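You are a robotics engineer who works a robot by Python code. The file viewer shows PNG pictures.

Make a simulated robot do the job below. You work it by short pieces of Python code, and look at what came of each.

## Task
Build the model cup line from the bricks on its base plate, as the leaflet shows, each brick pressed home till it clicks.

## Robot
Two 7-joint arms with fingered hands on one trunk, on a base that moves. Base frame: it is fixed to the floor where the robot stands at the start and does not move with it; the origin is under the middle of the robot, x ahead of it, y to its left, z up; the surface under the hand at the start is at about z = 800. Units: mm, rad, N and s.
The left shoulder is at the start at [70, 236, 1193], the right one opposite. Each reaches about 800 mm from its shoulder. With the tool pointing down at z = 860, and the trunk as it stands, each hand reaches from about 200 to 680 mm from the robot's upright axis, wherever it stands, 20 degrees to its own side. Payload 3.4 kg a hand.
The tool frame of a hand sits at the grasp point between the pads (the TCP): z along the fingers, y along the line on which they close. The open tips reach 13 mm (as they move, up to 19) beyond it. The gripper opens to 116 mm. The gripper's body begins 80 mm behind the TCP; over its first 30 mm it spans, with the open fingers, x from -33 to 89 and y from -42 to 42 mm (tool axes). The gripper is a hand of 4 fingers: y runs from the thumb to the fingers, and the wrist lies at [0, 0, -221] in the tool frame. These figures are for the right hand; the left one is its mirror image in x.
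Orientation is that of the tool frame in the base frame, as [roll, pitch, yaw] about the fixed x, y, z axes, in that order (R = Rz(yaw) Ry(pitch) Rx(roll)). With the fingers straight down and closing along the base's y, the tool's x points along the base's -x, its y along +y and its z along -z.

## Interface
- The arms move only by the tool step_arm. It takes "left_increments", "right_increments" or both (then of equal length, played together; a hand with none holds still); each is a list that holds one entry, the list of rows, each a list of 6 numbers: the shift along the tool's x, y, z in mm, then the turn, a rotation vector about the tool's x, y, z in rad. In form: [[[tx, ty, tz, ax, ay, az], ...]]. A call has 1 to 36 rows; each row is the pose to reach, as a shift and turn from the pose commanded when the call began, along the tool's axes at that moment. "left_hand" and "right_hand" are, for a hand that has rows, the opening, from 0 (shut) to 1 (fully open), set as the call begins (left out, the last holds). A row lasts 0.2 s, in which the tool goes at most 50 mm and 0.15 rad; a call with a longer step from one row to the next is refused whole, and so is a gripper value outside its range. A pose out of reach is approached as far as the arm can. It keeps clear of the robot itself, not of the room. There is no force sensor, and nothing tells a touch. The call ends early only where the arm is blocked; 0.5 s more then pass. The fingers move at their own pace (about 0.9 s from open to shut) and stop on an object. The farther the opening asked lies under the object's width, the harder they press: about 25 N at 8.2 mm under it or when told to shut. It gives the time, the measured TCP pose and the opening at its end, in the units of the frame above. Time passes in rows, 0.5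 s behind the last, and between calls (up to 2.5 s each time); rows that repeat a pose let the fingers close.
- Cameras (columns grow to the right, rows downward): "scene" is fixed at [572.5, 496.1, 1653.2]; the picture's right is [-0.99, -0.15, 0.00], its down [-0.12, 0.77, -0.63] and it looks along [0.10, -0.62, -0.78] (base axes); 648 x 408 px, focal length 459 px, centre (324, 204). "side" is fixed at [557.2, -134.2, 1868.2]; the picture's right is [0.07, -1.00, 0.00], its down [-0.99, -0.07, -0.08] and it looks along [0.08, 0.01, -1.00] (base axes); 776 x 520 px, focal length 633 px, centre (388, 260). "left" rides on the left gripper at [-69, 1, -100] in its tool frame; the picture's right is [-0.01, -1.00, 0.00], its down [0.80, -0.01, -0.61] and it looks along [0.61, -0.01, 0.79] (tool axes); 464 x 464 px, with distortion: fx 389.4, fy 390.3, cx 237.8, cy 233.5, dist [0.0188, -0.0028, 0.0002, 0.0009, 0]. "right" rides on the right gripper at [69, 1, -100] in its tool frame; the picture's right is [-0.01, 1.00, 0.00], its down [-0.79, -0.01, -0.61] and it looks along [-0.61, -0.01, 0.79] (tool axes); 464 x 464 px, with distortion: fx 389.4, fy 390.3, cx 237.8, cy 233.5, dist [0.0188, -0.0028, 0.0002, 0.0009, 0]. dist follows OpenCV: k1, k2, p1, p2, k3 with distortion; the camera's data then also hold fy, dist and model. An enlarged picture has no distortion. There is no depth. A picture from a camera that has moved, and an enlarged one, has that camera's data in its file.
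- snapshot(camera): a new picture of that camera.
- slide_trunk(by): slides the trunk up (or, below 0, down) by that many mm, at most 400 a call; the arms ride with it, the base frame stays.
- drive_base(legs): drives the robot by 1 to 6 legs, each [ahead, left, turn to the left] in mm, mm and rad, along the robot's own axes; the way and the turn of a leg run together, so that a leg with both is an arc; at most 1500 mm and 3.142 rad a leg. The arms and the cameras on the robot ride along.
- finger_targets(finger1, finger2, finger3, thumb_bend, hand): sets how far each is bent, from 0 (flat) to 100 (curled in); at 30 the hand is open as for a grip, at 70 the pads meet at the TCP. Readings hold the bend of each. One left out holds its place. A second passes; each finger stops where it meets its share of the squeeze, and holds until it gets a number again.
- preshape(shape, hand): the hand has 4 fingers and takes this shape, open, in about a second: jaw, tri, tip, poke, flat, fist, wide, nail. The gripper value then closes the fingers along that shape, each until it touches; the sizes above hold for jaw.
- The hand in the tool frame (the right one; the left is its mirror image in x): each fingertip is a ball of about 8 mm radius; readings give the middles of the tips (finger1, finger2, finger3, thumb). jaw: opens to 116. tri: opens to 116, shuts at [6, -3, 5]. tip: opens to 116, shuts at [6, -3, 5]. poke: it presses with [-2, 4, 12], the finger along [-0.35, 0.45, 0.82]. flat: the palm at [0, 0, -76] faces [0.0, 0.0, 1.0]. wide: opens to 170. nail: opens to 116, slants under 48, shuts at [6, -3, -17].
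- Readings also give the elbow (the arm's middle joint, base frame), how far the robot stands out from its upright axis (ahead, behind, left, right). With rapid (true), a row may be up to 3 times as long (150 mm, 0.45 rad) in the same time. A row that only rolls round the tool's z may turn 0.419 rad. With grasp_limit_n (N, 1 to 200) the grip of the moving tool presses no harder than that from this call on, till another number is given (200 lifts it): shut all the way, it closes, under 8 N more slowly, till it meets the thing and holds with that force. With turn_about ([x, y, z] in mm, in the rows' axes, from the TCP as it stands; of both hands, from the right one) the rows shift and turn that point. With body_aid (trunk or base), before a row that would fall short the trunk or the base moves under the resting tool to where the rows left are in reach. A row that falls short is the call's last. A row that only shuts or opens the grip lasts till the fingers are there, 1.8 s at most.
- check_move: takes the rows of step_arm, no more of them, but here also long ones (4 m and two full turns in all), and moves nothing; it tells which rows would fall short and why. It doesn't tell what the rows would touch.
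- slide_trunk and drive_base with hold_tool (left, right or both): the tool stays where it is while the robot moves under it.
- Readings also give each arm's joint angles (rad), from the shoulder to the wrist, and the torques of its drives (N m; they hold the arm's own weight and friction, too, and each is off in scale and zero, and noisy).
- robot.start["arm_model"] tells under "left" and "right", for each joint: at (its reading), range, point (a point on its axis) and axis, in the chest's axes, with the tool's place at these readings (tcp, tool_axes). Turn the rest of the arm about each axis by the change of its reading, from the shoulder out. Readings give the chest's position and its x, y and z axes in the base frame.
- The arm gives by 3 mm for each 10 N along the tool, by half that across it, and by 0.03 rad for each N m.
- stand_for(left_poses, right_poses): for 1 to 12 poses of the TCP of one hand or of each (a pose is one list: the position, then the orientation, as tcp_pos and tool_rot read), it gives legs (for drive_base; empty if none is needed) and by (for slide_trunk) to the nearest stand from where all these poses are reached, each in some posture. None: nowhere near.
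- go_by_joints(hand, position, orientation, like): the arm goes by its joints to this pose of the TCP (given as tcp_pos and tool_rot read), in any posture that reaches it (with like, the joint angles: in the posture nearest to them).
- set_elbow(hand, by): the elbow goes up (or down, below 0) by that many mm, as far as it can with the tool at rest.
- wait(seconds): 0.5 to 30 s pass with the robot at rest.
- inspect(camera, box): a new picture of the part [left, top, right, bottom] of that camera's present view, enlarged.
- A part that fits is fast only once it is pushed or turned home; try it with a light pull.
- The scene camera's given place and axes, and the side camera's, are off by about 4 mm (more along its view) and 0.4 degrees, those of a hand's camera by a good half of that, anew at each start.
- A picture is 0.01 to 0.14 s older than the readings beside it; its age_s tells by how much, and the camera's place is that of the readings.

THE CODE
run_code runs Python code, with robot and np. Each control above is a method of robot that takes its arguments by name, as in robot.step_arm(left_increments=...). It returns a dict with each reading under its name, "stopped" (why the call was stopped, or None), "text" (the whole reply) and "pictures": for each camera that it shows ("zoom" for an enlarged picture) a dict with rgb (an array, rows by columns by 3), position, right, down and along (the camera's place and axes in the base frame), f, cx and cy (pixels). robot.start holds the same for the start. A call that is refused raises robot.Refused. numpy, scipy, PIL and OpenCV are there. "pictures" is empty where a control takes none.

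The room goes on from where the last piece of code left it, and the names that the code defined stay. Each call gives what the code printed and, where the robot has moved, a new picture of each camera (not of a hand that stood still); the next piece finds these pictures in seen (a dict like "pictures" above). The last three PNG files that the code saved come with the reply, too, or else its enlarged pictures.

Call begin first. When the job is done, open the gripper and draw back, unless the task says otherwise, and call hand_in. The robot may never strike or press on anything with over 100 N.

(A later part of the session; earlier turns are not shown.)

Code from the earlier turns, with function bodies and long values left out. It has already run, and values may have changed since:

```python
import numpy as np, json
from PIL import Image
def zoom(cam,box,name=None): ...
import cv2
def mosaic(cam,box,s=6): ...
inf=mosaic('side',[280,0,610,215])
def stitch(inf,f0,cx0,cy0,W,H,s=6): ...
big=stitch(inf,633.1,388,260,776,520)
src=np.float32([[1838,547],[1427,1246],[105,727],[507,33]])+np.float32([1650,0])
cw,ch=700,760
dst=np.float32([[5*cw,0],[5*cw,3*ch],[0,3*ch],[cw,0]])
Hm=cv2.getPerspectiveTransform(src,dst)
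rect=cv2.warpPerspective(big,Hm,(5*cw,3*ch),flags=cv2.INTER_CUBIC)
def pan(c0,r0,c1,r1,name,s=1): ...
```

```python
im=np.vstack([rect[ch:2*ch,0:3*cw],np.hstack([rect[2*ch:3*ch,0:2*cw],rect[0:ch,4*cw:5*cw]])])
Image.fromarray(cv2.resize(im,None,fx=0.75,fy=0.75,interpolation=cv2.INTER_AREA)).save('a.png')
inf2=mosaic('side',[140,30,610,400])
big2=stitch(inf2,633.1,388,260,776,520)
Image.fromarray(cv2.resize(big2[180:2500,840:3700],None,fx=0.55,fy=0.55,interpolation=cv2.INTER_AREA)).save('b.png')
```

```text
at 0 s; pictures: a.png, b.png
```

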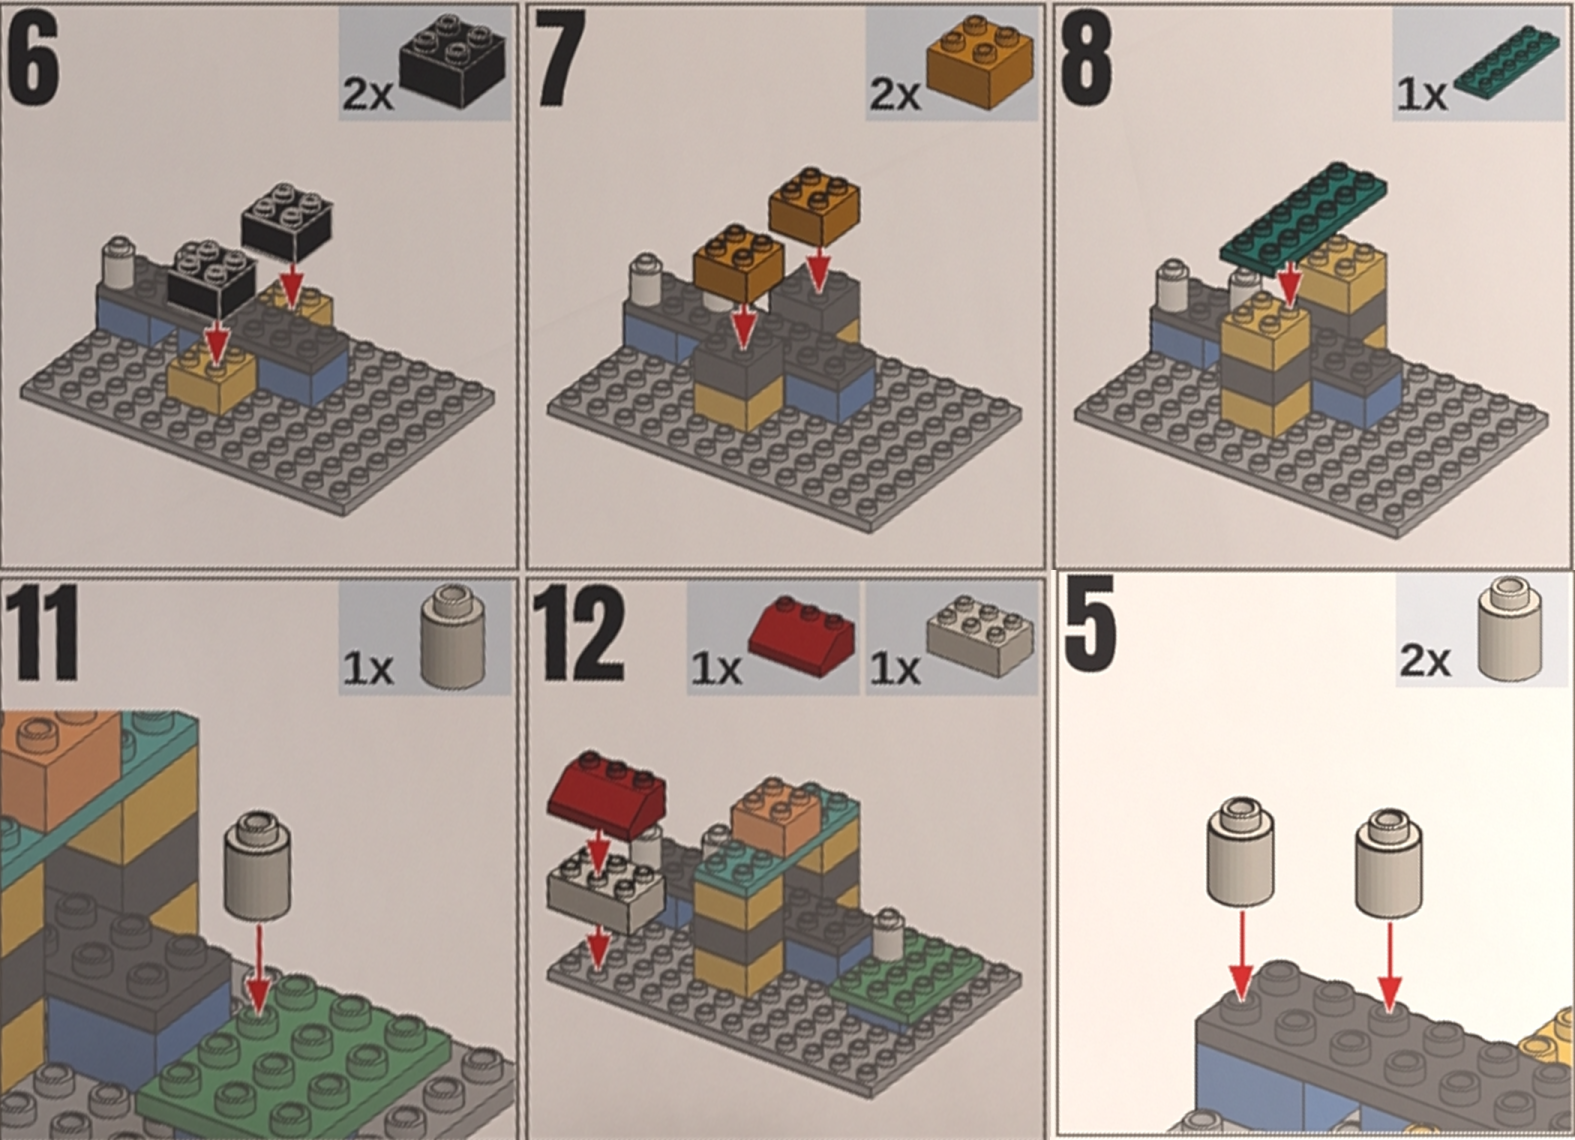

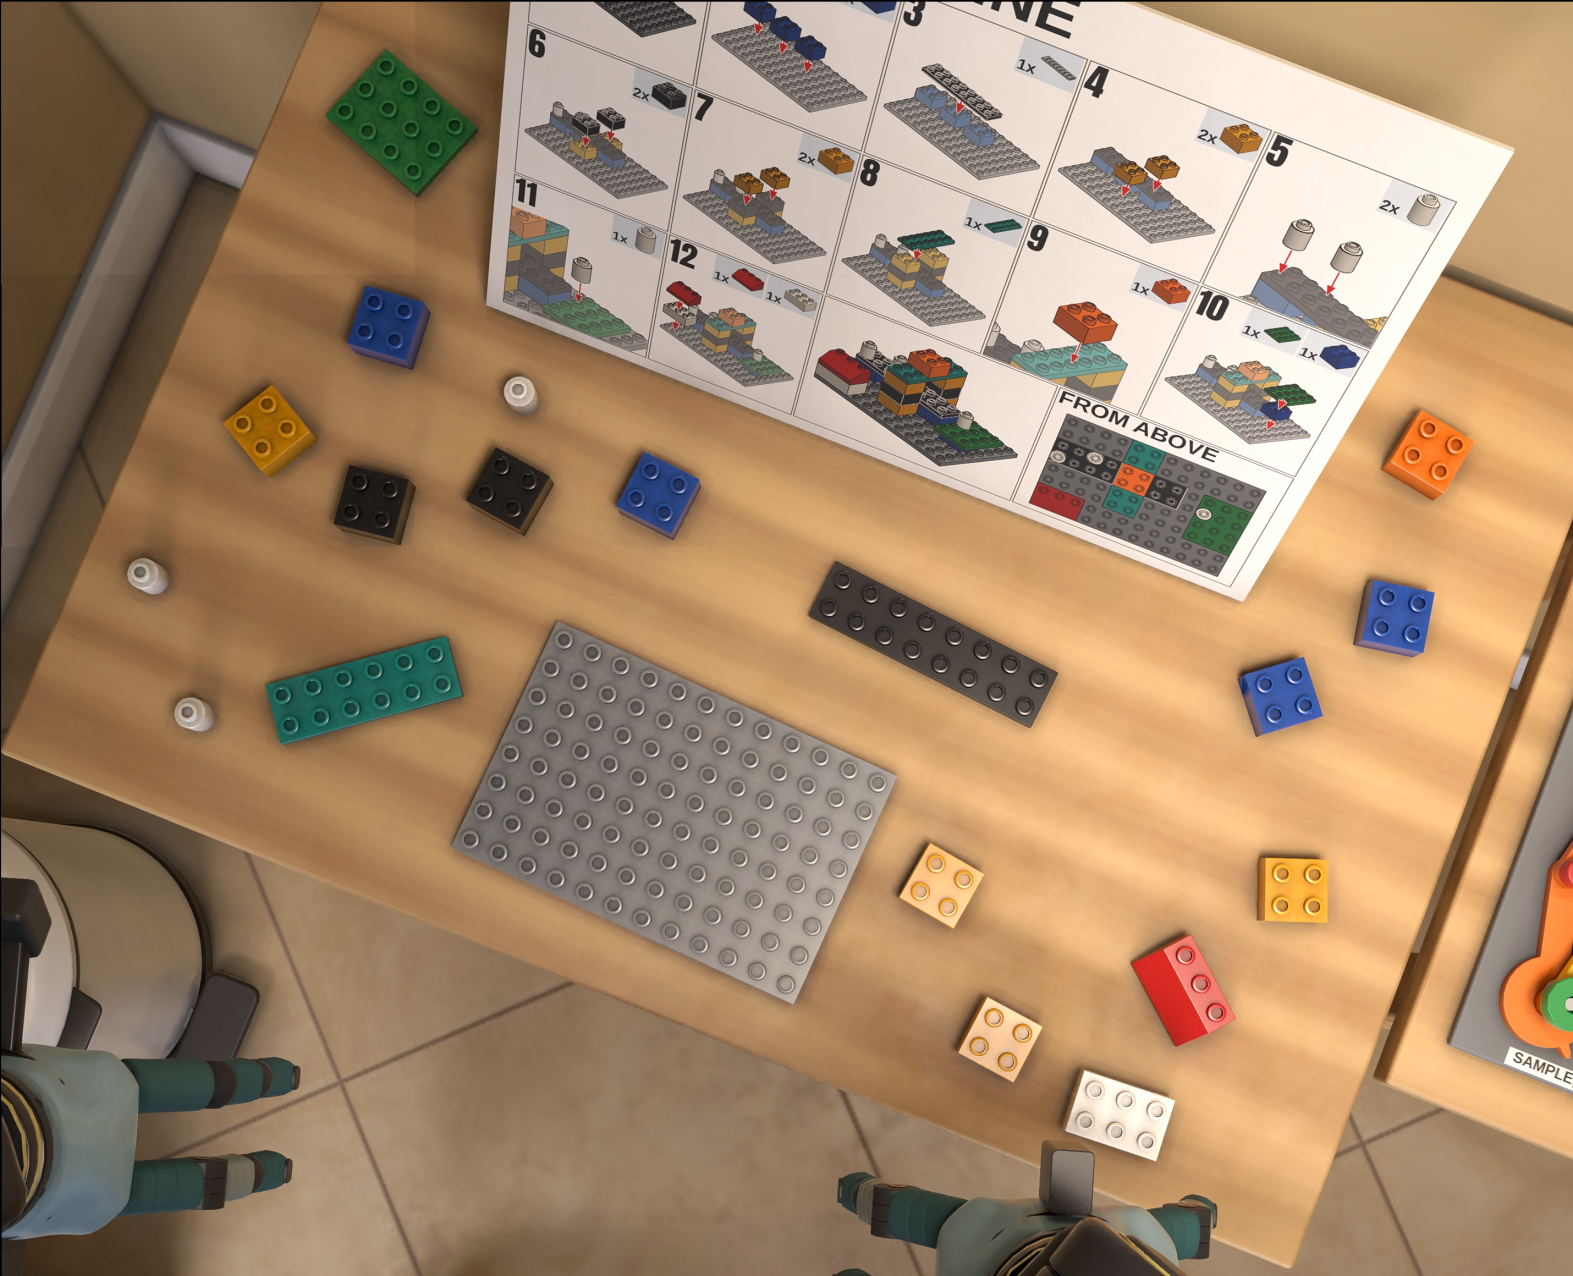

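```python
import time
from scipy.spatial.transform import Rotation as Rot
S0=robot.start['pictures']['side']
def ray(p,u,v):
    d=p['along']+p['right']*(u-p['cx'])/p['f']+p['down']*(v-p['cy'])/p.get('fy',p['f'])
    return d
def onz(p,u,v,z):
    d=ray(p,u,v); t=(z-p['position'][2])/d[2]; return p['position']+t*d
def proj(p,P):
    P=np.asarray(P,float)-p['position']
    z=P@p['along']; return np.stack([p['cx']+p['f']*(P@p['right'])/z, p['cy']+p.get('fy',p['f'])*(P@p['down'])/z],-1)
def b2(u,v,z): return onz(S0,(u/0.55+840)/6,(v/0.55+180)/6,z)
for n,(u,v,z) in dict(s00=(469,839,810),s110=(786,984,810),s117=(877,782,810),s07=(563,639,810),
  green=(400,119,810),blueA=(385,321,822),blueB=(657,491,822),blueC=(1284,694,822),blueD=(1400,615,822),
  yelA=(265,425,822),yelB=(942,885,822),yelC=(1001,1040,822),yelD=(1297,890,822),blkA=(371,500,822),blkB=(507,487,822),
  orange=(1433,450,822),white=(1121,1116,822),red=(1201,984,822),blkP=(934,643,810),teal=(363,689,810),cupA=(516,390,822),cupB=(140,572,822),cupC=(189,711,822),
  tabFL=(3,752,800),tabFR=(1292,1268,800),leafL=(487,305,800),leafR=(1243,600,800)).items():
    print(n,b2(u,v,z).round(1))
for sh in ['tri','tip','nail']:
    r=robot.preshape(shape=sh,hand='right')
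    print(sh,r['right_fingertips'],r['right_gripper_width'],r['right_bend'])
    for o in [0.55,0.4,0.27,0.13]:
        r=robot.step_arm(right_increments=[[[0]*6]*4],right_hand=o)
        print('  ',o,r['right_fingertips'],r['right_gripper_width'],r['right_bend'])
        if o==0.27:
            zoom('scene',[405,40,505,165],sh+'.png')
print(r['text'])
```

```text
s00 [587.2  45.3 810. ]
s110 [ 525.4 -120.1  810. ]
s117 [ 630.4 -159.   810. ]
s07 [692.2   5.8 810. ]
green [958.3 112.  810. ]
blueA [847.5 107.8 822. ]
blueB [769.4 -37.4 822. ]
blueC [ 688.1 -360.1  822. ]
blueD [ 732.2 -416.5  822. ]
yelA [789.5 164.1 822. ]
yelB [ 580.3 -194.6  822. ]
yelC [ 505.6 -228.8  822. ]
yelD [ 590.1 -371.7  822. ]
blkA [754.8 107.  822. ]
blkB [766.2  38.7 822. ]
orange [ 817.9 -429.2  822. ]
white [ 472.4 -290.5  822. ]
red [ 540.1 -326.4  822. ]
blkP [ 703.3 -183.2  810. ]
teal [659.6 105.4 810. ]
cupA [816.4  38.2 822. ]
cupB [709.9 220.4 822. ]
cupC [641.2 189.1 822. ]
tabFL [615.3 289.1 800. ]
tabFR [ 401. -384.  800.]
leafL [865.8  60.6 800. ]
leafR [ 738.1 -341.3  800. ]
tri [[19.1, 65.4, 5.2], [-20.0, 66.1, 4.8], [-19.2, -66.2, 4.6], [19.2, -66.5, 4.9]] 115.9 [30.0, 30.0, 30.0, 30.0]
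   0.55 [[19.7, 39.3, 4.4], [-19.0, 39.1, 4.0], [-19.7, -38.9, 4.5], [18.9, -40.0, 4.1]] 63.0 [48.0, 48.0, 48.0, 48.0]
   0.4 [[19.1, 30.9, 4.2], [-19.7, 31.8, 4.9], [-19.1, -30.5, 5.0], [18.9, -31.5, 4.4]] 44.7 [54.0, 54.0, 54.0, 55.0]
   0.27 [[18.3, 22.7, 5.1], [-19.4, 23.1, 4.8], [-18.9, -22.7, 5.5], [19.9, -23.2, 4.5]] 30.5 [60.0, 60.0, 60.0, 59.0]
   0.13 [[19.0, 15.3, 3.3], [-18.4, 15.3, 4.3], [-19.0, -15.6, 4.0], [19.1, -15.2, 5.4]] 15.1 [65.0, 65.0, 65.0, 65.0]
tip [[18.9, 64.1, 5.3], [-19.2, 63.5, 5.7], [-19.0, -64.2, 5.2], [17.9, -64.5, 5.3]] 114.6 [31.0, 31.0, 31.0, 31.0]
   0.55 [[18.8, 40.5, 6.1], [-18.5, 40.0, 5.4], [-19.0, -39.6, 5.6], [18.2, -39.9, 4.8]] 63.4 [48.0, 48.0, 48.0, 48.0]
   0.4 [[19.0, 30.9, 4.0], [-19.9, 30.7, 4.8], [-19.4, -30.9, 3.2], [19.3, -30.9, 3.4]] 47.1 [54.0, 54.0, 54.0, 54.0]
   0.27 [[18.1, 24.6, 5.6], [-18.7, 24.3, 5.8], [-18.8, -24.0, 5.5], [19.3, -24.5, 4.8]] 31.3 [59.0, 59.0, 59.0, 59.0]
   0.13 [[18.6, 16.2, 4.5], [-19.0, 16.5, 3.8], [-19.2, -15.7, 4.1], [18.9, -15.0, 4.5]] 16.3 [65.0, 65.0, 65.0, 65.0]
nail [[19.1, 63.2, 6.3], [-18.7, 64.3, 6.4], [-18.9, -64.4, 6.4], [18.9, -65.2, 4.6]] 115.5 [31.0, 31.0, 31.0, 30.0]
   0.55 [[18.7, 38.3, -3.4], [-18.5, 39.0, -2.9], [-19.8, -38.9, -2.6], [18.8, -40.2, -3.3]] 64.3 [49.0, 49.0, 49.0, 48.0]
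   0.4 [[18.1, 28.1, -13.4], [-18.9, 28.2, -14.2], [-18.9, -27.6, -14.1], [18.8, -28.6, -14.3]] 45.6 [59.0, 59.0, 59.0, 48.0]
   0.27 [[19.1, 23.2, -18.5], [-19.5, 23.3, -18.0], [-18.7, -22.8, -18.9], [19.6, -23.9, -16.9]] 31.2 [63.0, 63.0, 63.0, 48.0]
   0.13 [[18.9, 14.9, -17.8], [-19.0, 15.3, -18.1], [-19.5, -15.5, -17.8], [19.0, -14.4, -17.6]] 15.0 [71.0, 71.0, 71.0, 48.0]
time: 24.4
left_tcp_pos: [464.7, 139.3, 1024.8]
left_tool_rot: [-3.141, -0.001, 3.139]
left_gripper_width: 115.9
left_shape: jaw
left_bend: [30.0, 30.0, 30.0, 30.0]
left_fingertips: [[-18.9, 66.3, 4.8], [19.0, 66.0, 5.0], [19.2, -66.3, 4.9], [-18.8, -66.3, 4.5]]
left_joint angles: [1.391, 0.66, -1.19, 1.784, -1.66, 1.862, -0.487]
left_joint torques: [11.52, 0.46, 6.35, 0.65, 0.04, 0.0, -0.07]
left_elbow: [298.6, 384.7, 1163.0]
right_tcp_pos: [436.7, -230.0, 1047.3]
right_tool_rot: [3.141, -0.002, -3.141]
right_gripper_width: 15.0
right_shape: nail
right_bend: [71.0, 71.0, 71.0, 48.0]
right_fingertips: [[18.9, 14.9, -17.8], [-19.0, 15.3, -18.1], [-19.5, -15.5, -17.8], [19.0, -14.4, -17.6]]
right_joint angles: [1.196, 0.902, -0.881, 1.953, -1.653, 2.012, 2.524]
right_joint torques: [9.45, 2.43, 5.71, 1.43, 0.05, -0.03, 0.11]
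right_elbow: [250.4, -437.8, 1141.4]
right joints allow a turn about the tool's z of: [0.349, -5.411]
trunk travel left (down, up): [-700.0, 240.0]
robot x, y, heading: [0.3, 1.0, -0.001]
stands out: [561.0, 263.0, 454.0, 513.0]
chest position: [3.2, 0.0, 1194.5]
chest axes: [[1.0, 0.0, -0.0029], [0.0, 1.0, 0.0003], [0.0029, -0.0003, 1.0]]
at 24 s; pictures: scene, right, side, tri.png, tip.png, nail.png
```

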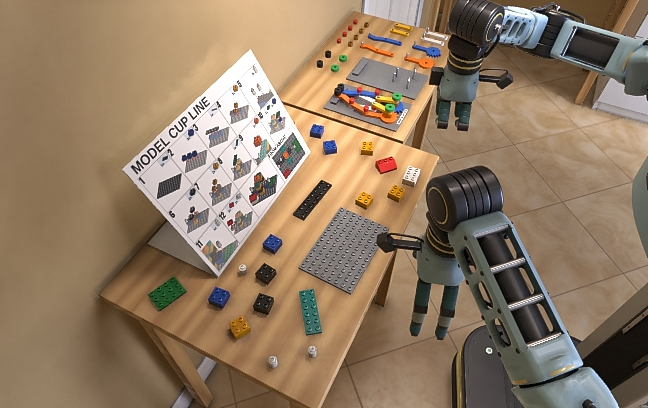

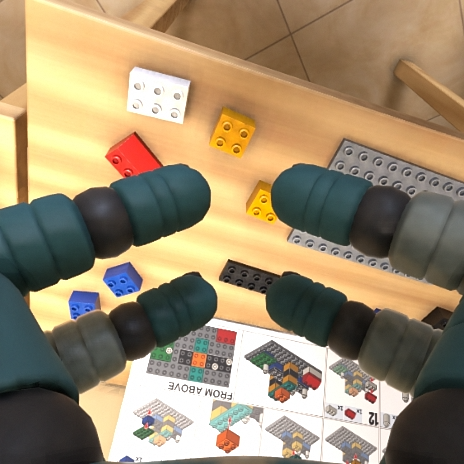

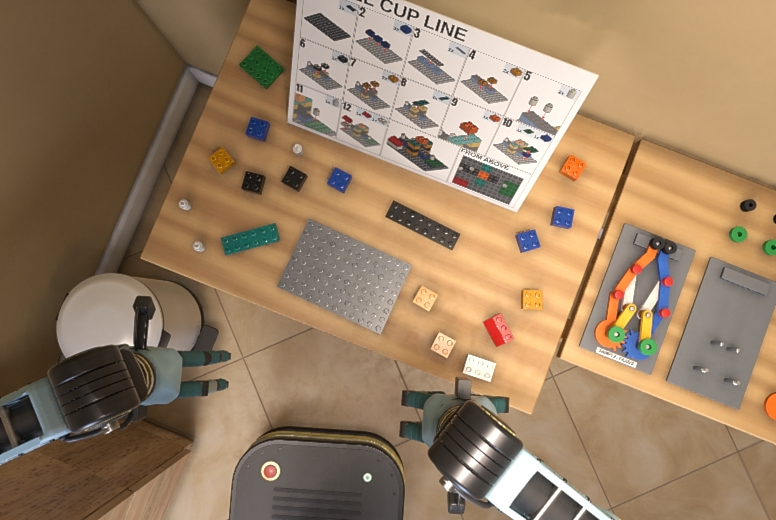

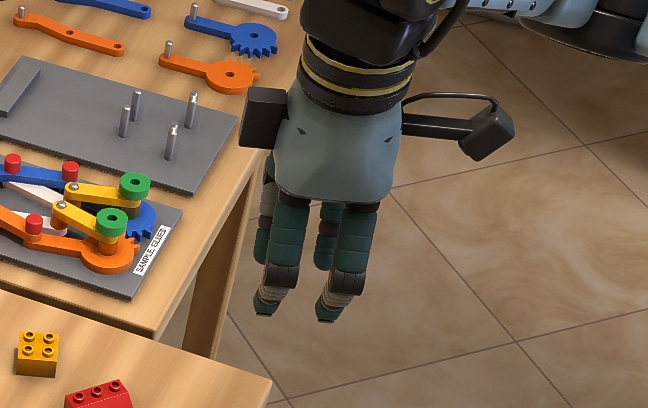

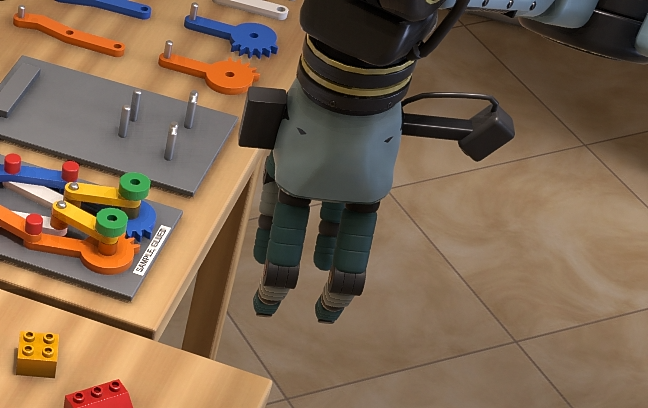

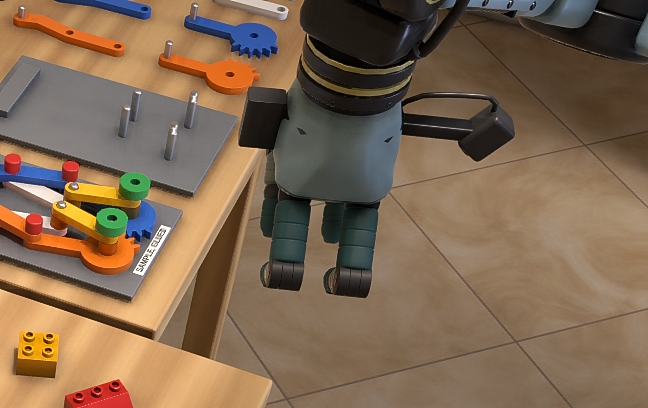

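```python
r=robot.preshape(shape='jaw',hand='right')
r=robot.step_arm(right_increments=[[[0]*6]*4],right_hand=0.27)
print(r['right_fingertips'],r['right_gripper_width'],r['right_bend'])
p=zoom('right',[130,90,340,300],'a.png')
p=zoom('side',[385,380,455,450],'b.png')
p=zoom('scene',[425,110,485,170],'c.png')
```

```text
[[18.3, 22.7, 4.8], [-19.2, 23.2, 5.0], [-19.1, -23.4, 5.0], [19.0, -24.0, 4.4]] 31.2 [59.0, 59.0, 59.0, 59.0]
at 28 s; pictures: scene, right, side, a.png, b.png, c.png
```

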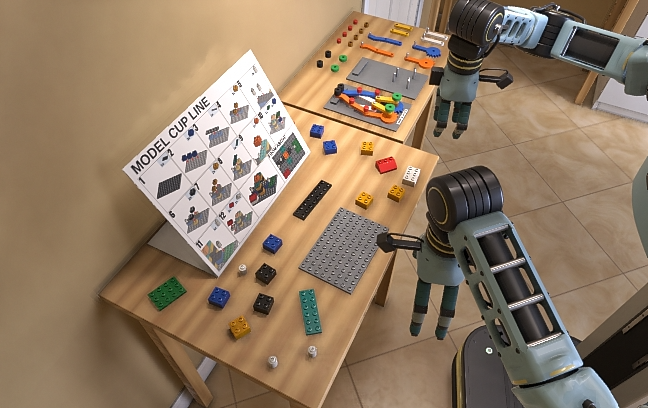

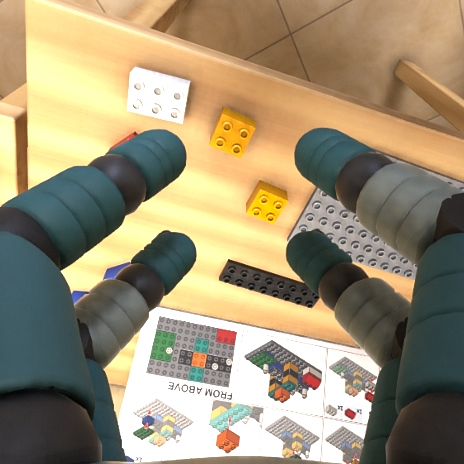

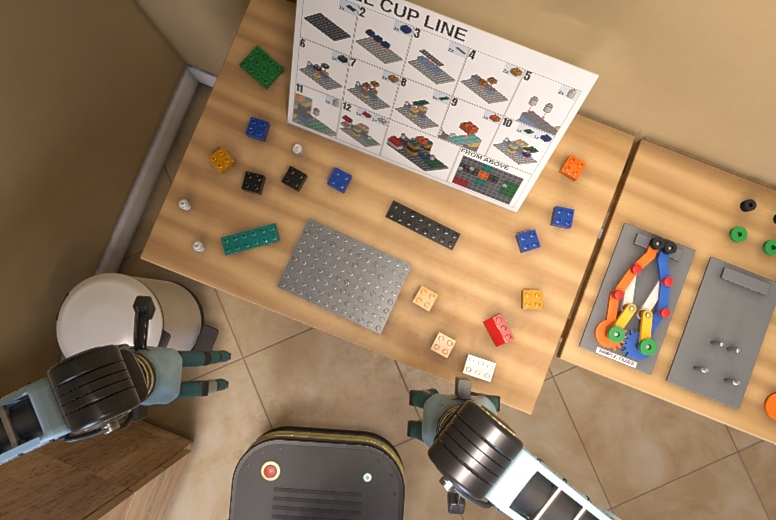

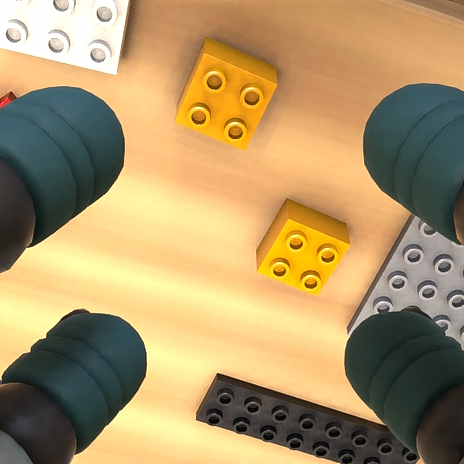

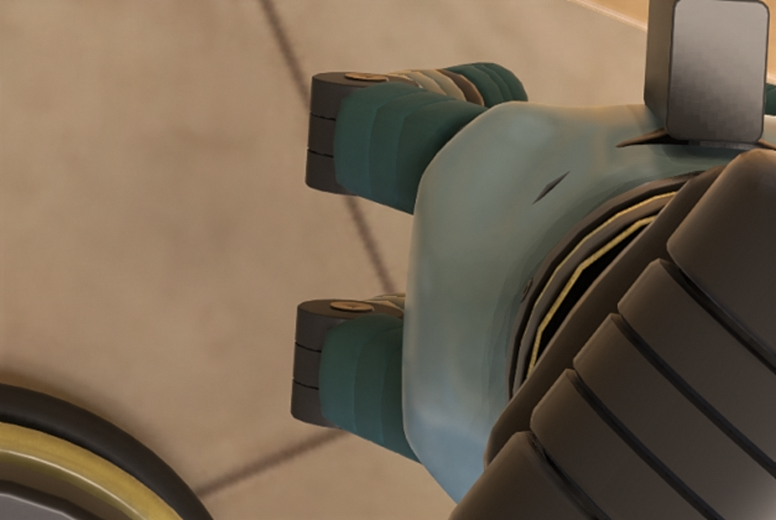

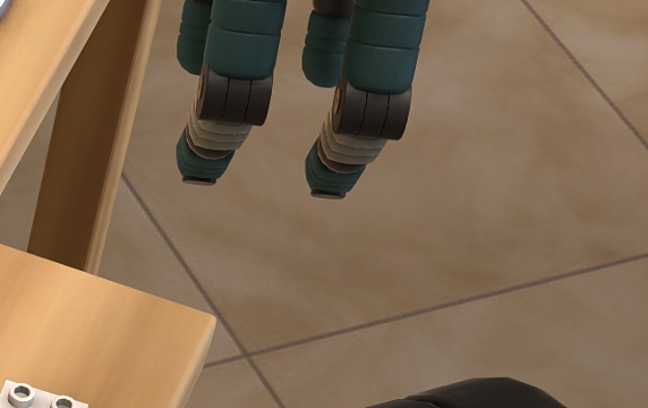

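```python
C0=robot.start['pictures']['scene']
def tri(obs):
    A=np.zeros((3,3));b=np.zeros(3)
    for p,u,v in obs:
        d=ray(p,u,v);d/=np.linalg.norm(d);M=np.eye(3)-np.outer(d,d);A+=M;b+=M@p['position']
    return np.linalg.solve(A,b)
th=np.radians(-17.7); et=np.array([np.cos(th),np.sin(th),0]); es=np.array([-np.sin(th),np.cos(th),0])
for n,(a,b) in dict(topR=((599,74),(251,49)),botR=((517,212),(311,151)),botL=((288,122),(218,277)),plFL=((277,286),(351,293)),plBL=((309,218),(299,267))).items():
    P=tri([(S0,*a),(C0,*b)]); print(n,P.round(1),(P@et).round(),(P@es).round())
def Rdown(psi):
    # psi: heading of the tool's x axis in the base frame
    c,s=np.cos(psi),np.sin(psi)
    return np.array([[c,s,0],[s,-c,0],[0,0,-1.]])
def pose6(p,R): return list(map(float,p))+list(map(float,Rot.from_matrix(R).as_euler('xyz')))
hv=np.radians(-20.5)
r=robot.stand_for(right_poses=[pose6([818,-429,815],Rdown(hv-0.2)),pose6([472,-290,815],Rdown(hv)),pose6([610,-57,830],Rdown(hv)),pose6([610,-57,930],Rdown(hv-1.57))],
  left_poses=[pose6([958,112,815],Rdown(hv+np.pi)),pose6([610,-57,830],Rdown(hv+np.pi)),pose6([641,189,830],Rdown(hv+np.pi))])
print(r['text'])
```

```text
topR [ 877.3 -386.1 1068.2] 953.0 -101.0
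botR [ 735.4 -339.1  814. ] 804.0 -99.0
botL [862.4  57.  816.2] 804.0 316.0
plFL [584.6  52.2 817.5] 541.0 228.0
plBL [700.8   8.3 817.1] 665.0 221.0
legs: [[375.0, 0.0, 0.0], [0.0, 0.0, -0.262]]
by: 100.0
at 28 s; pictures: scene, side
```

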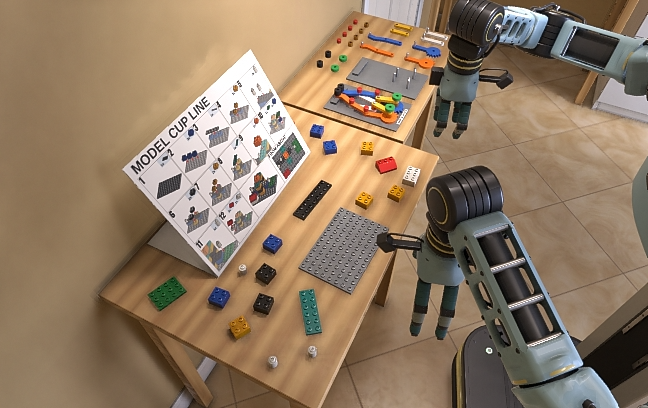

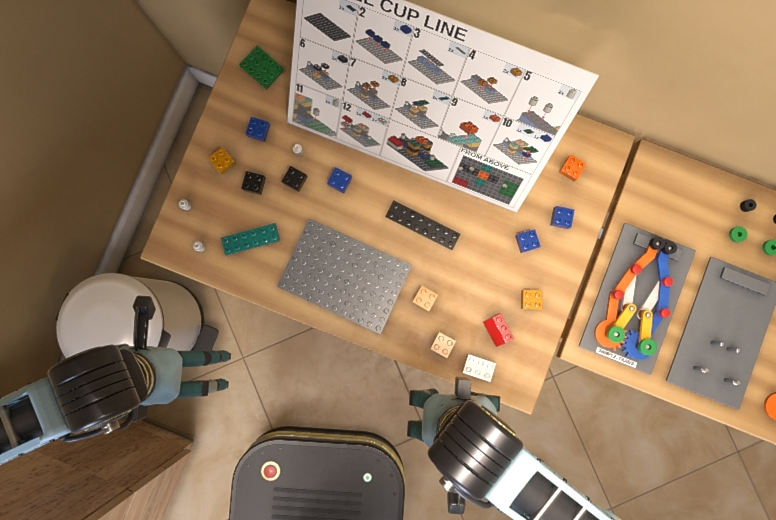

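```python
r=robot.slide_trunk(by=60)
r=robot.drive_base(legs=[[0,0,-0.31],[235,110,0]])
print(r['text'])
```

```text
time: 32.5
left_tcp_pos: [743.5, 18.1, 1083.8]
left_tool_rot: [3.141, -0.003, 2.822]
left_gripper_width: 115.9
left_shape: jaw
left_bend: [30.0, 30.0, 30.0, 30.0]
left_fingertips: [[-18.9, 66.3, 4.8], [19.0, 66.0, 5.0], [19.2, -66.3, 4.9], [-18.8, -66.3, 4.5]]
left_joint angles: [1.389, 0.66, -1.189, 1.785, -1.662, 1.864, -0.487]
left_joint torques: [11.56, 0.97, 6.6, 0.95, 0.14, 0.05, -0.04]
left_elbow: [663.6, 299.8, 1221.2]
right_tcp_pos: [601.4, -321.2, 1106.6]
right_tool_rot: [-3.139, -0.003, 2.822]
right_gripper_width: 31.3
right_shape: jaw
right_bend: [59.0, 59.0, 59.0, 59.0]
right_fingertips: [[18.6, 24.0, 4.5], [-18.5, 24.0, 5.7], [-18.8, -24.0, 5.3], [19.0, -24.0, 4.4]]
right_joint angles: [1.197, 0.902, -0.883, 1.953, -1.651, 2.012, 2.522]
right_joint torques: [9.38, 2.86, 5.98, 1.55, 0.14, 0.01, 0.15]
right_elbow: [356.6, -462.3, 1204.5]
trunk travel left (down, up): [-760.0, 180.0]
robot x, y, heading: [259.4, 32.5, -0.32]
stands out: [562.0, 263.0, 454.0, 513.0]
chest position: [262.0, 32.3, 1253.1]
chest axes: [[0.9497, -0.3131, -0.0039], [0.3131, 0.9497, 0.0], [0.0037, -0.0013, 1.0]]
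at 32 s; pictures: scene, right, left, side
```

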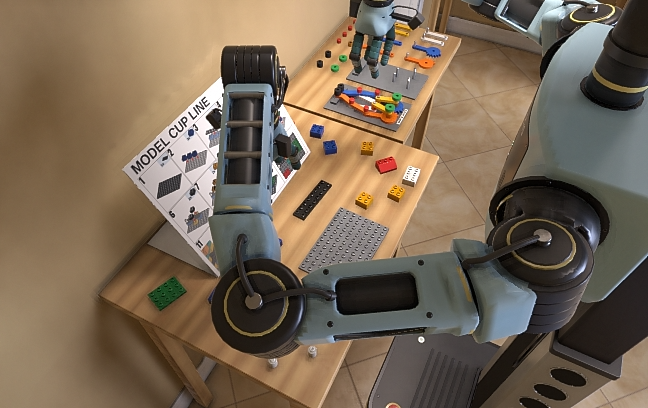

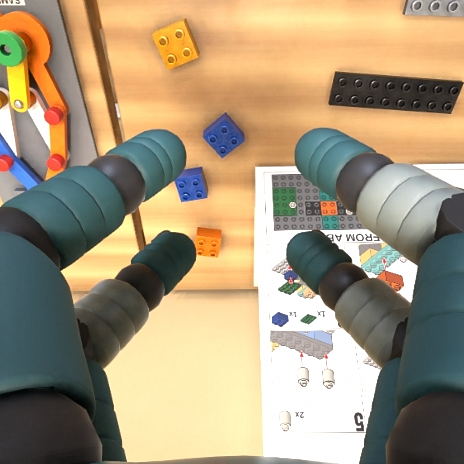

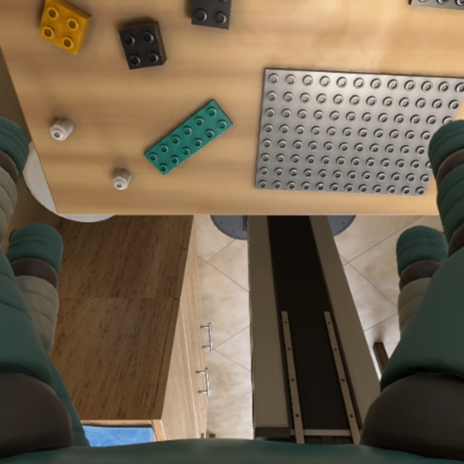

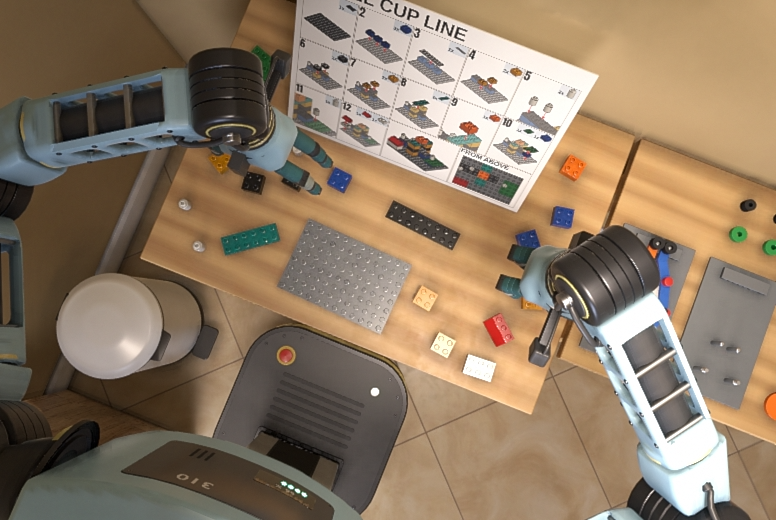

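```python
last=r
def T(p,R):
    M=np.eye(4);M[:3,:3]=R;M[:3,3]=p;return M
def inv(M):
    R=M[:3,:3].T;return T(-R@M[:3,3],R)
def meas(h,r=None):
    r=r or last
    return T(np.array(r[h+'_tcp_pos'],float),Rot.from_euler('xyz',r[h+'_tool_rot']).as_matrix())
cmd={h:meas(h) for h in('left','right')}
def rv(R): return Rot.from_matrix(R).as_rotvec()
def Rv(v): return Rot.from_rotvec(v).as_matrix()
class Stop(Exception): pass
def play(h,poses,grip=None,allow=False,**kw):
    global last
    poses=list(poses)
    while poses:
        ch_,poses=poses[:36],poses[36:]
        I=inv(cmd[h]); rows=[]
        for P in ch_:
            D=I@P; rows.append([float(x) for x in list(D[:3,3])+list(rv(D[:3,:3]))])
        a={h+'_increments':[rows]}; a.update(kw)
        if grip is not None: a[h+'_hand']=float(grip)
        last=robot.step_arm(**a); grip=None
        cmd[h]=ch_[-1].copy()
        if last['stopped']:
            print('STOPPED',last['stopped']); cmd[h]=meas(h)
            if not allow: raise Stop(last['text'])
            return last
    return last
def interp(A,B,v=30,w=0.12,turn=None,nmin=1):
    # turn: extra info, total yaw about world z to be taken (for long turns)
    dR=B[:3,:3]@A[:3,:3].T
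    if turn is None: turn=0.
    rest=rv(Rv([0,0,-turn])@dR)
    n=int(max(nmin,np.ceil(np.linalg.norm(B[:3,3]-A[:3,3])/v),np.ceil((np.linalg.norm(rest)+abs(turn))/w)))
    return [T(A[:3,3]+(B[:3,3]-A[:3,3])*k/n, Rv([0,0,turn*k/n])@Rv(rest*k/n)@A[:3,:3]) for k in range(1,n+1)]
def psi_of(M): return np.arctan2(M[1,0],M[0,0])
def wrap(a): return (a+np.pi)%(2*np.pi)-np.pi
def mv(h,B,v=30,w=0.12,hold=1,grip=None,**kw):
    A=cmd[h]
    d=wrap(psi_of(B)-psi_of(A))
    j7=last[h+'_joint angles'][6]
    # joint 7: right falls with heading, left rises with it
    sg=-1 if h=='right' else 1
    if abs(d)>0.8:
        c=[d,d-np.sign(d)*2*np.pi]
        if abs(j7+sg*c[0])>2.7 and abs(j7+sg*c[1])<abs(j7+sg*c[0]): d=c[1]
    P=interp(A,B,v,w,turn=d)
    return play(h,P+[P[-1]]*hold,grip=grip,**kw)
def st(h):
    M=meas(h); print(h,'pos',M[:3,3].round(1),'psi',round(np.degrees(psi_of(M)),2),'z',M[:3,2].round(4),'cmd-meas',(cmd[h][:3,3]-M[:3,3]).round(2),np.degrees(rv(cmd[h][:3,:3]@M[:3,:3].T)).round(2),'q',last[h+'_joint angles'],'w',last[h+'_gripper_width'])
mv('left',T([690,270,1030],Rdown(hv+np.pi))); st('left')
mv('right',T([600,-280,1020],Rdown(hv+np.pi+1.5)),grip=1); st('right')
mv('right',T([620,-200,1000],Rdown(hv))); st('right')
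mv('right',T([625,-62,900],Rdown(hv))); st('right')
print(last['text'])
```

```text
left pos [ 687.1  273.1 1034.1] psi 159.34 z [ 0.0022 -0.0025 -1.    ] cmd-meas [ 2.9 -3.1 -4.1] [0.15 0.13 0.16] q [1.19, 1.709, -1.189, 2.302, -1.529, 1.536, -1.009] w 115.9
right pos [ 599.4 -281.2 1021. ] psi -114.53 z [-2.0e-04  3.4e-03 -1.0e+00] cmd-meas [ 0.6  1.2 -1. ] [-0.19 -0.01 -0.02] q [1.225, 0.929, -1.211, 2.032, -1.721, 1.73, 1.164] w 115.5
right pos [ 619.4 -201.7 1001.1] psi -20.4 z [ 0.0047  0.001  -1.    ] cmd-meas [ 0.6  1.7 -1.1] [-0.06  0.27 -0.1 ] q [1.278, 0.691, -1.353, 1.972, -1.772, 1.679, -0.286] w 115.5
right pos [624.1 -64.5 901.1] psi -20.45 z [ 0.0047  0.001  -1.    ] cmd-meas [ 0.9  2.5 -1.1] [-0.06  0.27 -0.05] q [1.136, 0.257, -1.543, 1.721, -2.004, 1.548, -0.07] w 115.5
time: 45.3
left_tcp_pos: [686.4, 273.6, 1035.0]
left_tool_rot: [-3.14, 0.002, 2.783]
left_gripper_width: 115.9
left_shape: jaw
left_bend: [30.0, 30.0, 30.0, 30.0]
left_fingertips: [[-18.9, 66.3, 4.8], [19.0, 66.0, 5.0], [19.2, -66.3, 4.9], [-18.8, -66.3, 4.5]]
left_joint angles: [1.185, 1.707, -1.194, 2.304, -1.538, 1.527, -1.005]
left_joint torques: [4.05, 3.49, 5.53, -0.44, 0.08, -0.06, -0.09]
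left_elbow: [476.1, 498.5, 1267.4]
right_tcp_pos: [624.1, -64.5, 901.1]
right_tool_rot: [-3.139, -0.004, -0.357]
right_gripper_width: 115.5
right_shape: jaw
right_bend: [30.0, 30.0, 30.0, 30.0]
right_fingertips: [[19.3, 66.6, 4.9], [-18.2, 65.8, 4.9], [-18.7, -65.1, 5.3], [19.2, -65.6, 4.7]]
right_joint angles: [1.136, 0.257, -1.543, 1.721, -2.004, 1.548, -0.07]
right_joint torques: [9.42, -0.22, 5.91, 3.21, -0.07, -0.15, 0.16]
right_elbow: [469.4, -331.8, 1143.0]
right joints allow a turn about the tool's z of: [3.491, -2.967]
trunk travel left (down, up): [-760.0, 180.0]
robot x, y, heading: [259.5, 32.5, -0.32]
stands out: [474.0, 263.0, 578.0, 328.0]
chest position: [260.7, 33.6, 1255.2]
chest axes: [[0.9497, -0.3131, -0.002], [0.3131, 0.9497, -0.0012], [0.0023, 0.0005, 1.0]]
at 45 s; pictures: scene, right, left, side
```

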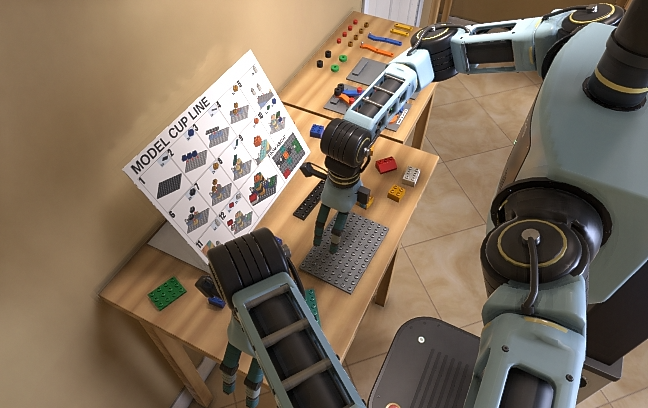

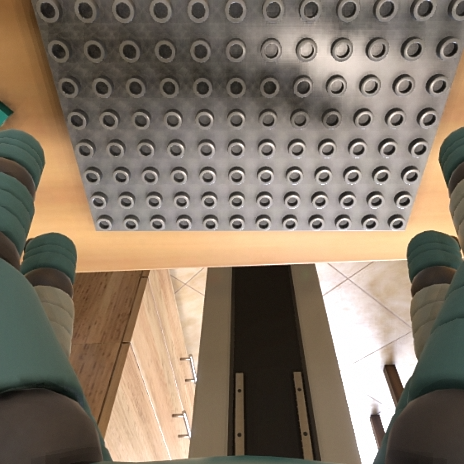

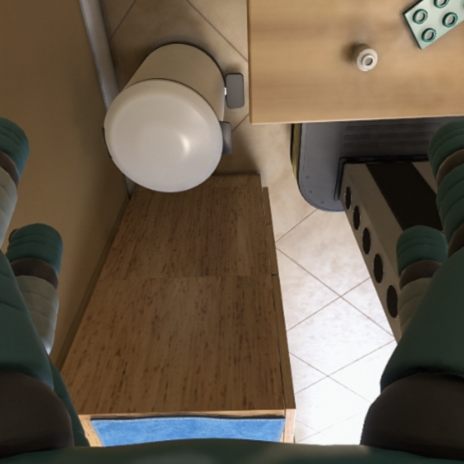

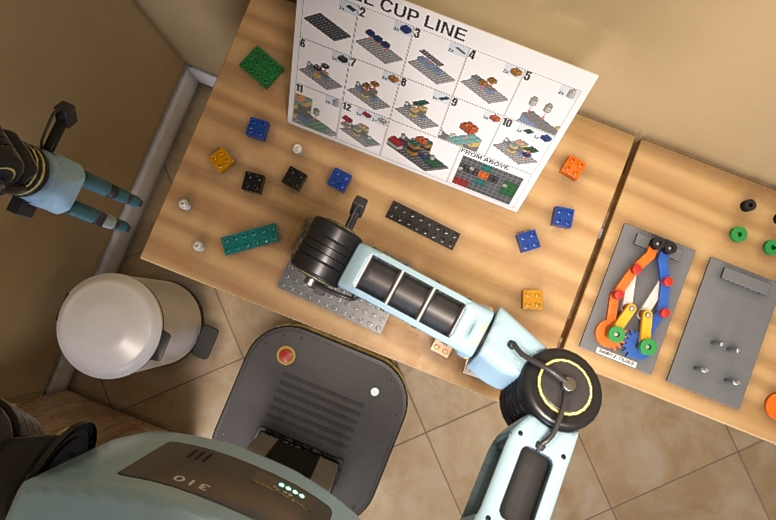

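```python
p=zoom('right',[25,0,125,100],'a.png'); print({k:v for k,v in p.items() if k!='rgb'})
p=zoom('right',[330,150,430,250],'b.png')
p=zoom('right',[0,0,464,464],'c.png'); print({k:v for k,v in p.items() if k!='rgb'})
print({k:v for k,v in seen['right'].items() if k!='rgb'})
t0=time.time(); p=zoom('right',[120,0,350,230]); print(time.time()-t0)
```

```text
{'position': array([ 688.5,  -88.9, 1001.2]), 'right': array([-0.3577, -0.9338, -0.0017]), 'down': array([-0.7449,  0.2842,  0.6036]), 'along': array([-0.5632,  0.2172, -0.7972]), 'f': 1816.1, 'cx': 987.0, 'cy': 1080.2, 'age_s': 0.034}
{'position': array([ 688.5,  -88.9, 1001.2]), 'right': array([-0.3577, -0.9338, -0.0017]), 'down': array([-0.7449,  0.2842,  0.6036]), 'along': array([-0.5632,  0.2172, -0.7972]), 'f': 391.8, 'cx': 238.0, 'cy': 233.4, 'age_s': 0.034}
{'position': array([ 688.5,  -88.9, 1001.2]), 'right': array([-0.3577, -0.9338, -0.0017]), 'down': array([-0.7449,  0.2842,  0.6036]), 'along': array([-0.5632,  0.2172, -0.7972]), 'f': 389.4, 'cx': 237.8, 'cy': 233.5, 'fy': 390.3, 'dist': array([ 0.0188, -0.0028,  0.0002,  0.0009,  0.    ]), 'model': 'radial', 'age_s': 0.034}
0.709918737411499
at 45 s; pictures: a.png, b.png, c.png
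```

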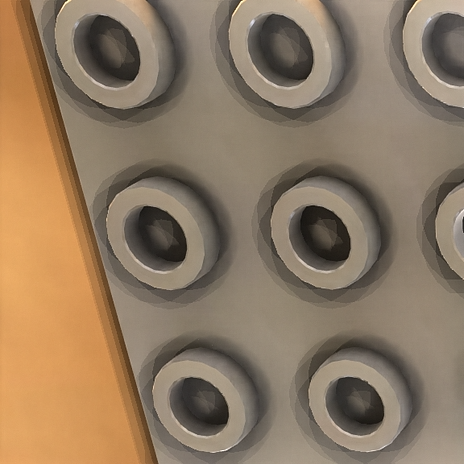

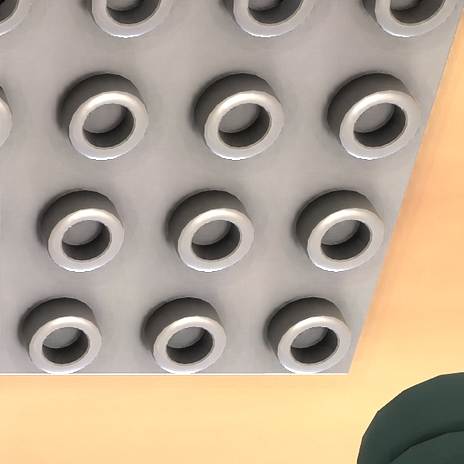

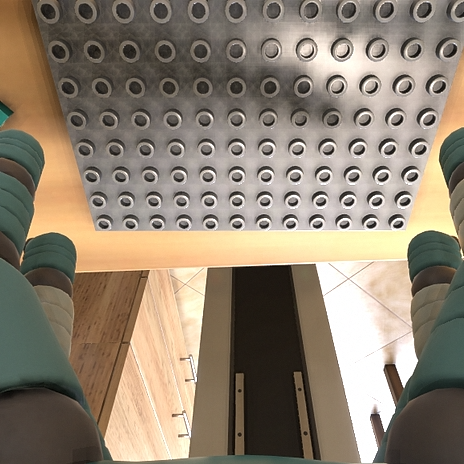

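```python
from scipy.optimize import least_squares
from scipy import ndimage as ndi
def camT(p):
    R=np.stack([p['right'],p['down'],p['along']],1); U,_,Vt=np.linalg.svd(R); return T(np.array(p['position'],float),U@Vt)
dX={'left':np.eye(4),'right':np.eye(4)}
class View:
    def __init__(s,cam,box=(0,0,464,310),z=3):
        s.cam=cam; W,H={'side':(776,520),'scene':(648,408),'left':(464,464),'right':(464,464)}[cam]
        f0,cx0,cy0={'side':(633.1,388,260),'scene':(458.7,324,204)}.get(cam,(389.4,237.8,233.5))
        w,h=W/z,H/z; x0,y0,x1,y1=box
        x0=max(0,x0);y0=max(0,y0);x1=min(W,x1);y1=min(H,y1)
        nx=int(np.ceil((x1-x0-6)/(w-6)-1e-6)); ny=int(np.ceil((y1-y0-6)/(h-6)-1e-6))
        xs=np.linspace(x0,x1-w,nx) if nx>1 else [np.clip((x0+x1-w)/2,0,W-w)]
        ys=np.linspace(y0,y1-h,ny) if ny>1 else [np.clip((y0+y1-h)/2,0,H-h)]
        s.f=f0*z; s.cx=cx0*z; s.cy=cy0*z
        s.im=np.zeros((int(H*z),int(W*z),3),np.uint8); s.mask=np.zeros(s.im.shape[:2],bool)
        for y in ys:
            for x in xs:
                p=zoom(cam,[x,y,min(W,x+w),min(H,y+h)])
                k=s.f/p['f']; M=np.array([[k,0,s.cx-k*p['cx']],[0,k,s.cy-k*p['cy']]])
                wv=cv2.warpAffine(p['rgb'],M,s.im.shape[1::-1],flags=cv2.INTER_CUBIC,borderMode=cv2.BORDER_REPLICATE)
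                m=cv2.warpAffine(np.full(p['rgb'].shape[:2],255,np.uint8),M,s.im.shape[1::-1])>250
                m&=~s.mask
                s.im[m]=wv[m]; s.mask|=m
        s.Trep=camT(p)
        s.tcp=meas(cam) if cam in dX else None
    @property
    def T(s): return s.Trep@dX.get(s.cam,np.eye(4))
    def pc(s,Pc):
        Pc=np.asarray(Pc,float); return np.stack([s.cx+s.f*Pc[...,0]/Pc[...,2], s.cy+s.f*Pc[...,1]/Pc[...,2]],-1)
    def p(s,Tco,P): return s.pc(np.asarray(P,float)@Tco[:3,:3].T+Tco[:3,3])
    def onz(s,u,v,z):
        M=s.T; d=M[:3,:3]@np.array([(u-s.cx)/s.f,(v-s.cy)/s.f,1]); return M[:3,3]+d*(z-M[2,3])/d[2]
    def ortho(s,Tco,c,half,res):
        hx,hy=(half,half) if np.isscalar(half) else half
        gx=np.arange(-round(hx/res),round(hx/res)+1)*res; gy=np.arange(-round(hy/res),round(hy/res)+1)*res
        X,Y=np.meshgrid(gx,-gy); P=np.stack([X+c[0],Y+c[1],0*X+c[2]],-1)
        uv=s.p(Tco,P).astype(np.float32)
        return cv2.remap(s.im,uv[...,0],uv[...,1],cv2.INTER_CUBIC), cv2.remap(s.mask.astype(np.uint8),uv[...,0],uv[...,1],cv2.INTER_NEAREST)>0
RES=0.1; RIN,ROUT=2.8,4.7
def ringtpl(radii,res=RES,sig=0.15):
    n=int(round((max(radii)+0.6)/res)); g=np.arange(-n,n+1)*res; X,Y=np.meshgrid(g,g); r=np.hypot(X,Y); a=np.arctan2(Y,X)
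    w=sum(np.exp(-(r-q)**2/2/sig**2) for q in radii); w/=w.sum()
    return (w*np.cos(2*a)).astype(np.float32),(w*np.sin(2*a)).astype(np.float32),n
def field(im,m,sig=1.0):
    L=np.log(im.astype(np.float32)+12)
    gx=ndi.gaussian_filter(L,(sig,sig,0),order=(0,1,0)); gy=ndi.gaussian_filter(L,(sig,sig,0),order=(1,0,0))
    a=(gx*gx-gy*gy).sum(2); b=(2*gx*gy).sum(2); e=(gx*gx+gy*gy).sum(2)+1e-9
    mag=np.sqrt(e); k=mag/(mag+0.05)/e*ndi.binary_erosion(m,iterations=4,border_value=1)
    return (a*k).astype(np.float32),(b*k).astype(np.float32)
def findring(v,Tco,c,search=2.,radii=None):
    radii=radii or (RIN,ROUT)
    tc,ts,n=ringtpl(radii)
    im,m=v.ortho(Tco,c,n*RES+search,RES)
    if m.mean()<0.6: return None,0
    a,b=field(im,m)
    S=cv2.matchTemplate(a,tc,cv2.TM_CCORR)+cv2.matchTemplate(b,ts,cv2.TM_CCORR)
    y,x=np.unravel_index(S.argmax(),S.shape); k=S.shape[0]//2
    if min(x,y)==0 or max(x,y)==S.shape[0]-1: return None,0
    q=lambda l,c_,r_:0.5*(l-r_)/(l-2*c_+r_)
    dx=x+q(*S[y,x-1:x+2])-k; dy=y+q(*S[y-1:y+2,x])-k
    return np.array([c[0]+dx*RES,c[1]-dy*RES,c[2]]),float(S[y,x])
def X6(x): return T(np.array(x[:3]),Rv(x[3:6]))
def detect(v,Tco,pts,search,thr=0.2,radii=None):
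    o=[]
    for c in pts:
        u=v.p(Tco,c)
        if not(0<=u[0]<v.im.shape[1] and 0<=u[1]<v.im.shape[0]) or not v.mask[int(u[1]),int(u[0])]: continue
        q,sc=findring(v,Tco,c,search,radii)
        if q is not None and sc>thr: o.append((np.array(c,float),v.p(Tco,q),sc))
    return o
def pnp(v,Tco,o):
    P=np.array([a[0] for a in o]);U=np.array([a[1] for a in o]); c=P.mean(0)
    f=lambda x:(v.p(Tco@T(c,np.eye(3))@X6(x),P-c)-U).ravel()
    s=least_squares(f,np.zeros(6),loss='soft_l1',f_scale=0.5,x_scale=[1,1,1,.01,.01,.01])
    return Tco@T(c,np.eye(3))@X6(s.x)@T(-c,np.eye(3)),np.linalg.norm(s.fun.reshape(-1,2),axis=1)
def circ(c,r,n=40):
    a=np.linspace(0,2*np.pi,n); return np.stack([c[0]+r*np.cos(a),c[1]+r*np.sin(a),c[2]+0*a],1)
def line(im,uv,col,closed=False): cv2.polylines(im,[np.round(uv*16).astype(np.int32)],closed,col,1,cv2.LINE_AA,4)
def drawstuds(im,v,Tco,pts,col=(255,0,0)):
    for c in pts:
        for r_ in (RIN,ROUT): line(im,v.p(Tco,circ(c,r_)),col)
def save(im,name,box=None,s=1):
    if box is not None:
        b=[int(max(0,x)) for x in box]; im=im[b[1]:b[3],b[0]:b[2]]
    if s!=1: im=cv2.resize(im,None,fx=s,fy=s,interpolation=cv2.INTER_AREA if s<1 else cv2.INTER_CUBIC)
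    Image.fromarray(im).save(name)
PITCH=16.
base_pts=[np.array([i*PITCH,j*PITCH,0.]) for i in range(12) for j in range(8)]   # plate frame: z=0 at the stud tops
v=View('right',(0,0,464,250))
# rough start from four studs of the plain picture
U=np.array([[104,223],[397,224],[456,48],[57,48]])*3.; P=np.array([[0,0,0],[176,0,0],[176,96,0],[0,96,0.]])
K=np.array([[v.f,0,v.cx],[0,v.f,v.cy],[0,0,1]])
ok,rr,tt=cv2.solvePnP(P,U,K,None,flags=cv2.SOLVEPNP_IPPE); Tco=T(tt.ravel(),Rv(rr.ravel()))
for s_ in (3,1.):
    o=detect(v,Tco,base_pts,s_); Tco,res=pnp(v,Tco,o); print(len(o),np.median(res),res.max(),np.median([a[2] for a in o]))
print((v.T@Tco).round(4))
im=v.im.copy(); drawstuds(im,v,Tco,base_pts); save(im,'a.png',(0,0,1392,750))
# radial profile of the rings
prof=[]
for c in base_pts:
    im,m=v.ortho(Tco,c,6,RES)
    if m.all(): a,b=field(im,m); prof.append((a,b))
a=np.mean([p[0] for p in prof],0);b=np.mean([p[1] for p in prof],0)
g=np.arange(-60,61)*RES;X,Y=np.meshgrid(g,g);rr=np.hypot(X,Y);an=np.arctan2(Y,X);S=a*np.cos(2*an)+b*np.sin(2*an)
print([(round(q,1),round(float(S[abs(rr-q)<0.05].mean()),2)) for q in np.arange(2.3,5.3,0.1)])
```

```text
88 0.25743289548689974 11.581592864782927 0.5357764959335327
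94 0.1981179386546335 0.9908492947720718 0.5498465299606323
[[-3.542000e-01  9.352000e-01  3.600000e-03  5.892181e+02]
 [-9.352000e-01 -3.542000e-01  4.000000e-04  3.576220e+01]
 [ 1.700000e-03 -3.300000e-03  1.000000e+00  8.112563e+02]
 [ 0.000000e+00  0.000000e+00  0.000000e+00  1.000000e+00]]
[(np.float64(2.3), 0.19), (np.float64(2.4), 0.2), (np.float64(2.5), 0.2), (np.float64(2.6), 0.24), (np.float64(2.7), 0.4), (np.float64(2.8), 0.69), (np.float64(2.9), 0.81), (np.float64(3.0), 0.82), (np.float64(3.1), 0.74), (np.float64(3.2), 0.56), (np.float64(3.3), 0.36), (np.float64(3.4), 0.26), (np.float64(3.5), 0.24), (np.float64(3.6), 0.22), (np.float64(3.7), 0.19), (np.float64(3.8), 0.18), (np.float64(3.9), 0.19), (np.float64(4.0), 0.2), (np.float64(4.1), 0.21), (np.float64(4.2), 0.23), (np.float64(4.3), 0.26), (np.float64(4.4), 0.42), (np.float64(4.5), 0.6), (np.float64(4.6), 0.67), (np.float64(4.7), 0.6), (np.float64(4.8), 0.42), (np.float64(4.9), 0.27), (np.float64(5.0), 0.23), (np.float64(5.1), 0.2), (np.float64(5.2), 0.19)]
at 45 s; pictures: a.png
```

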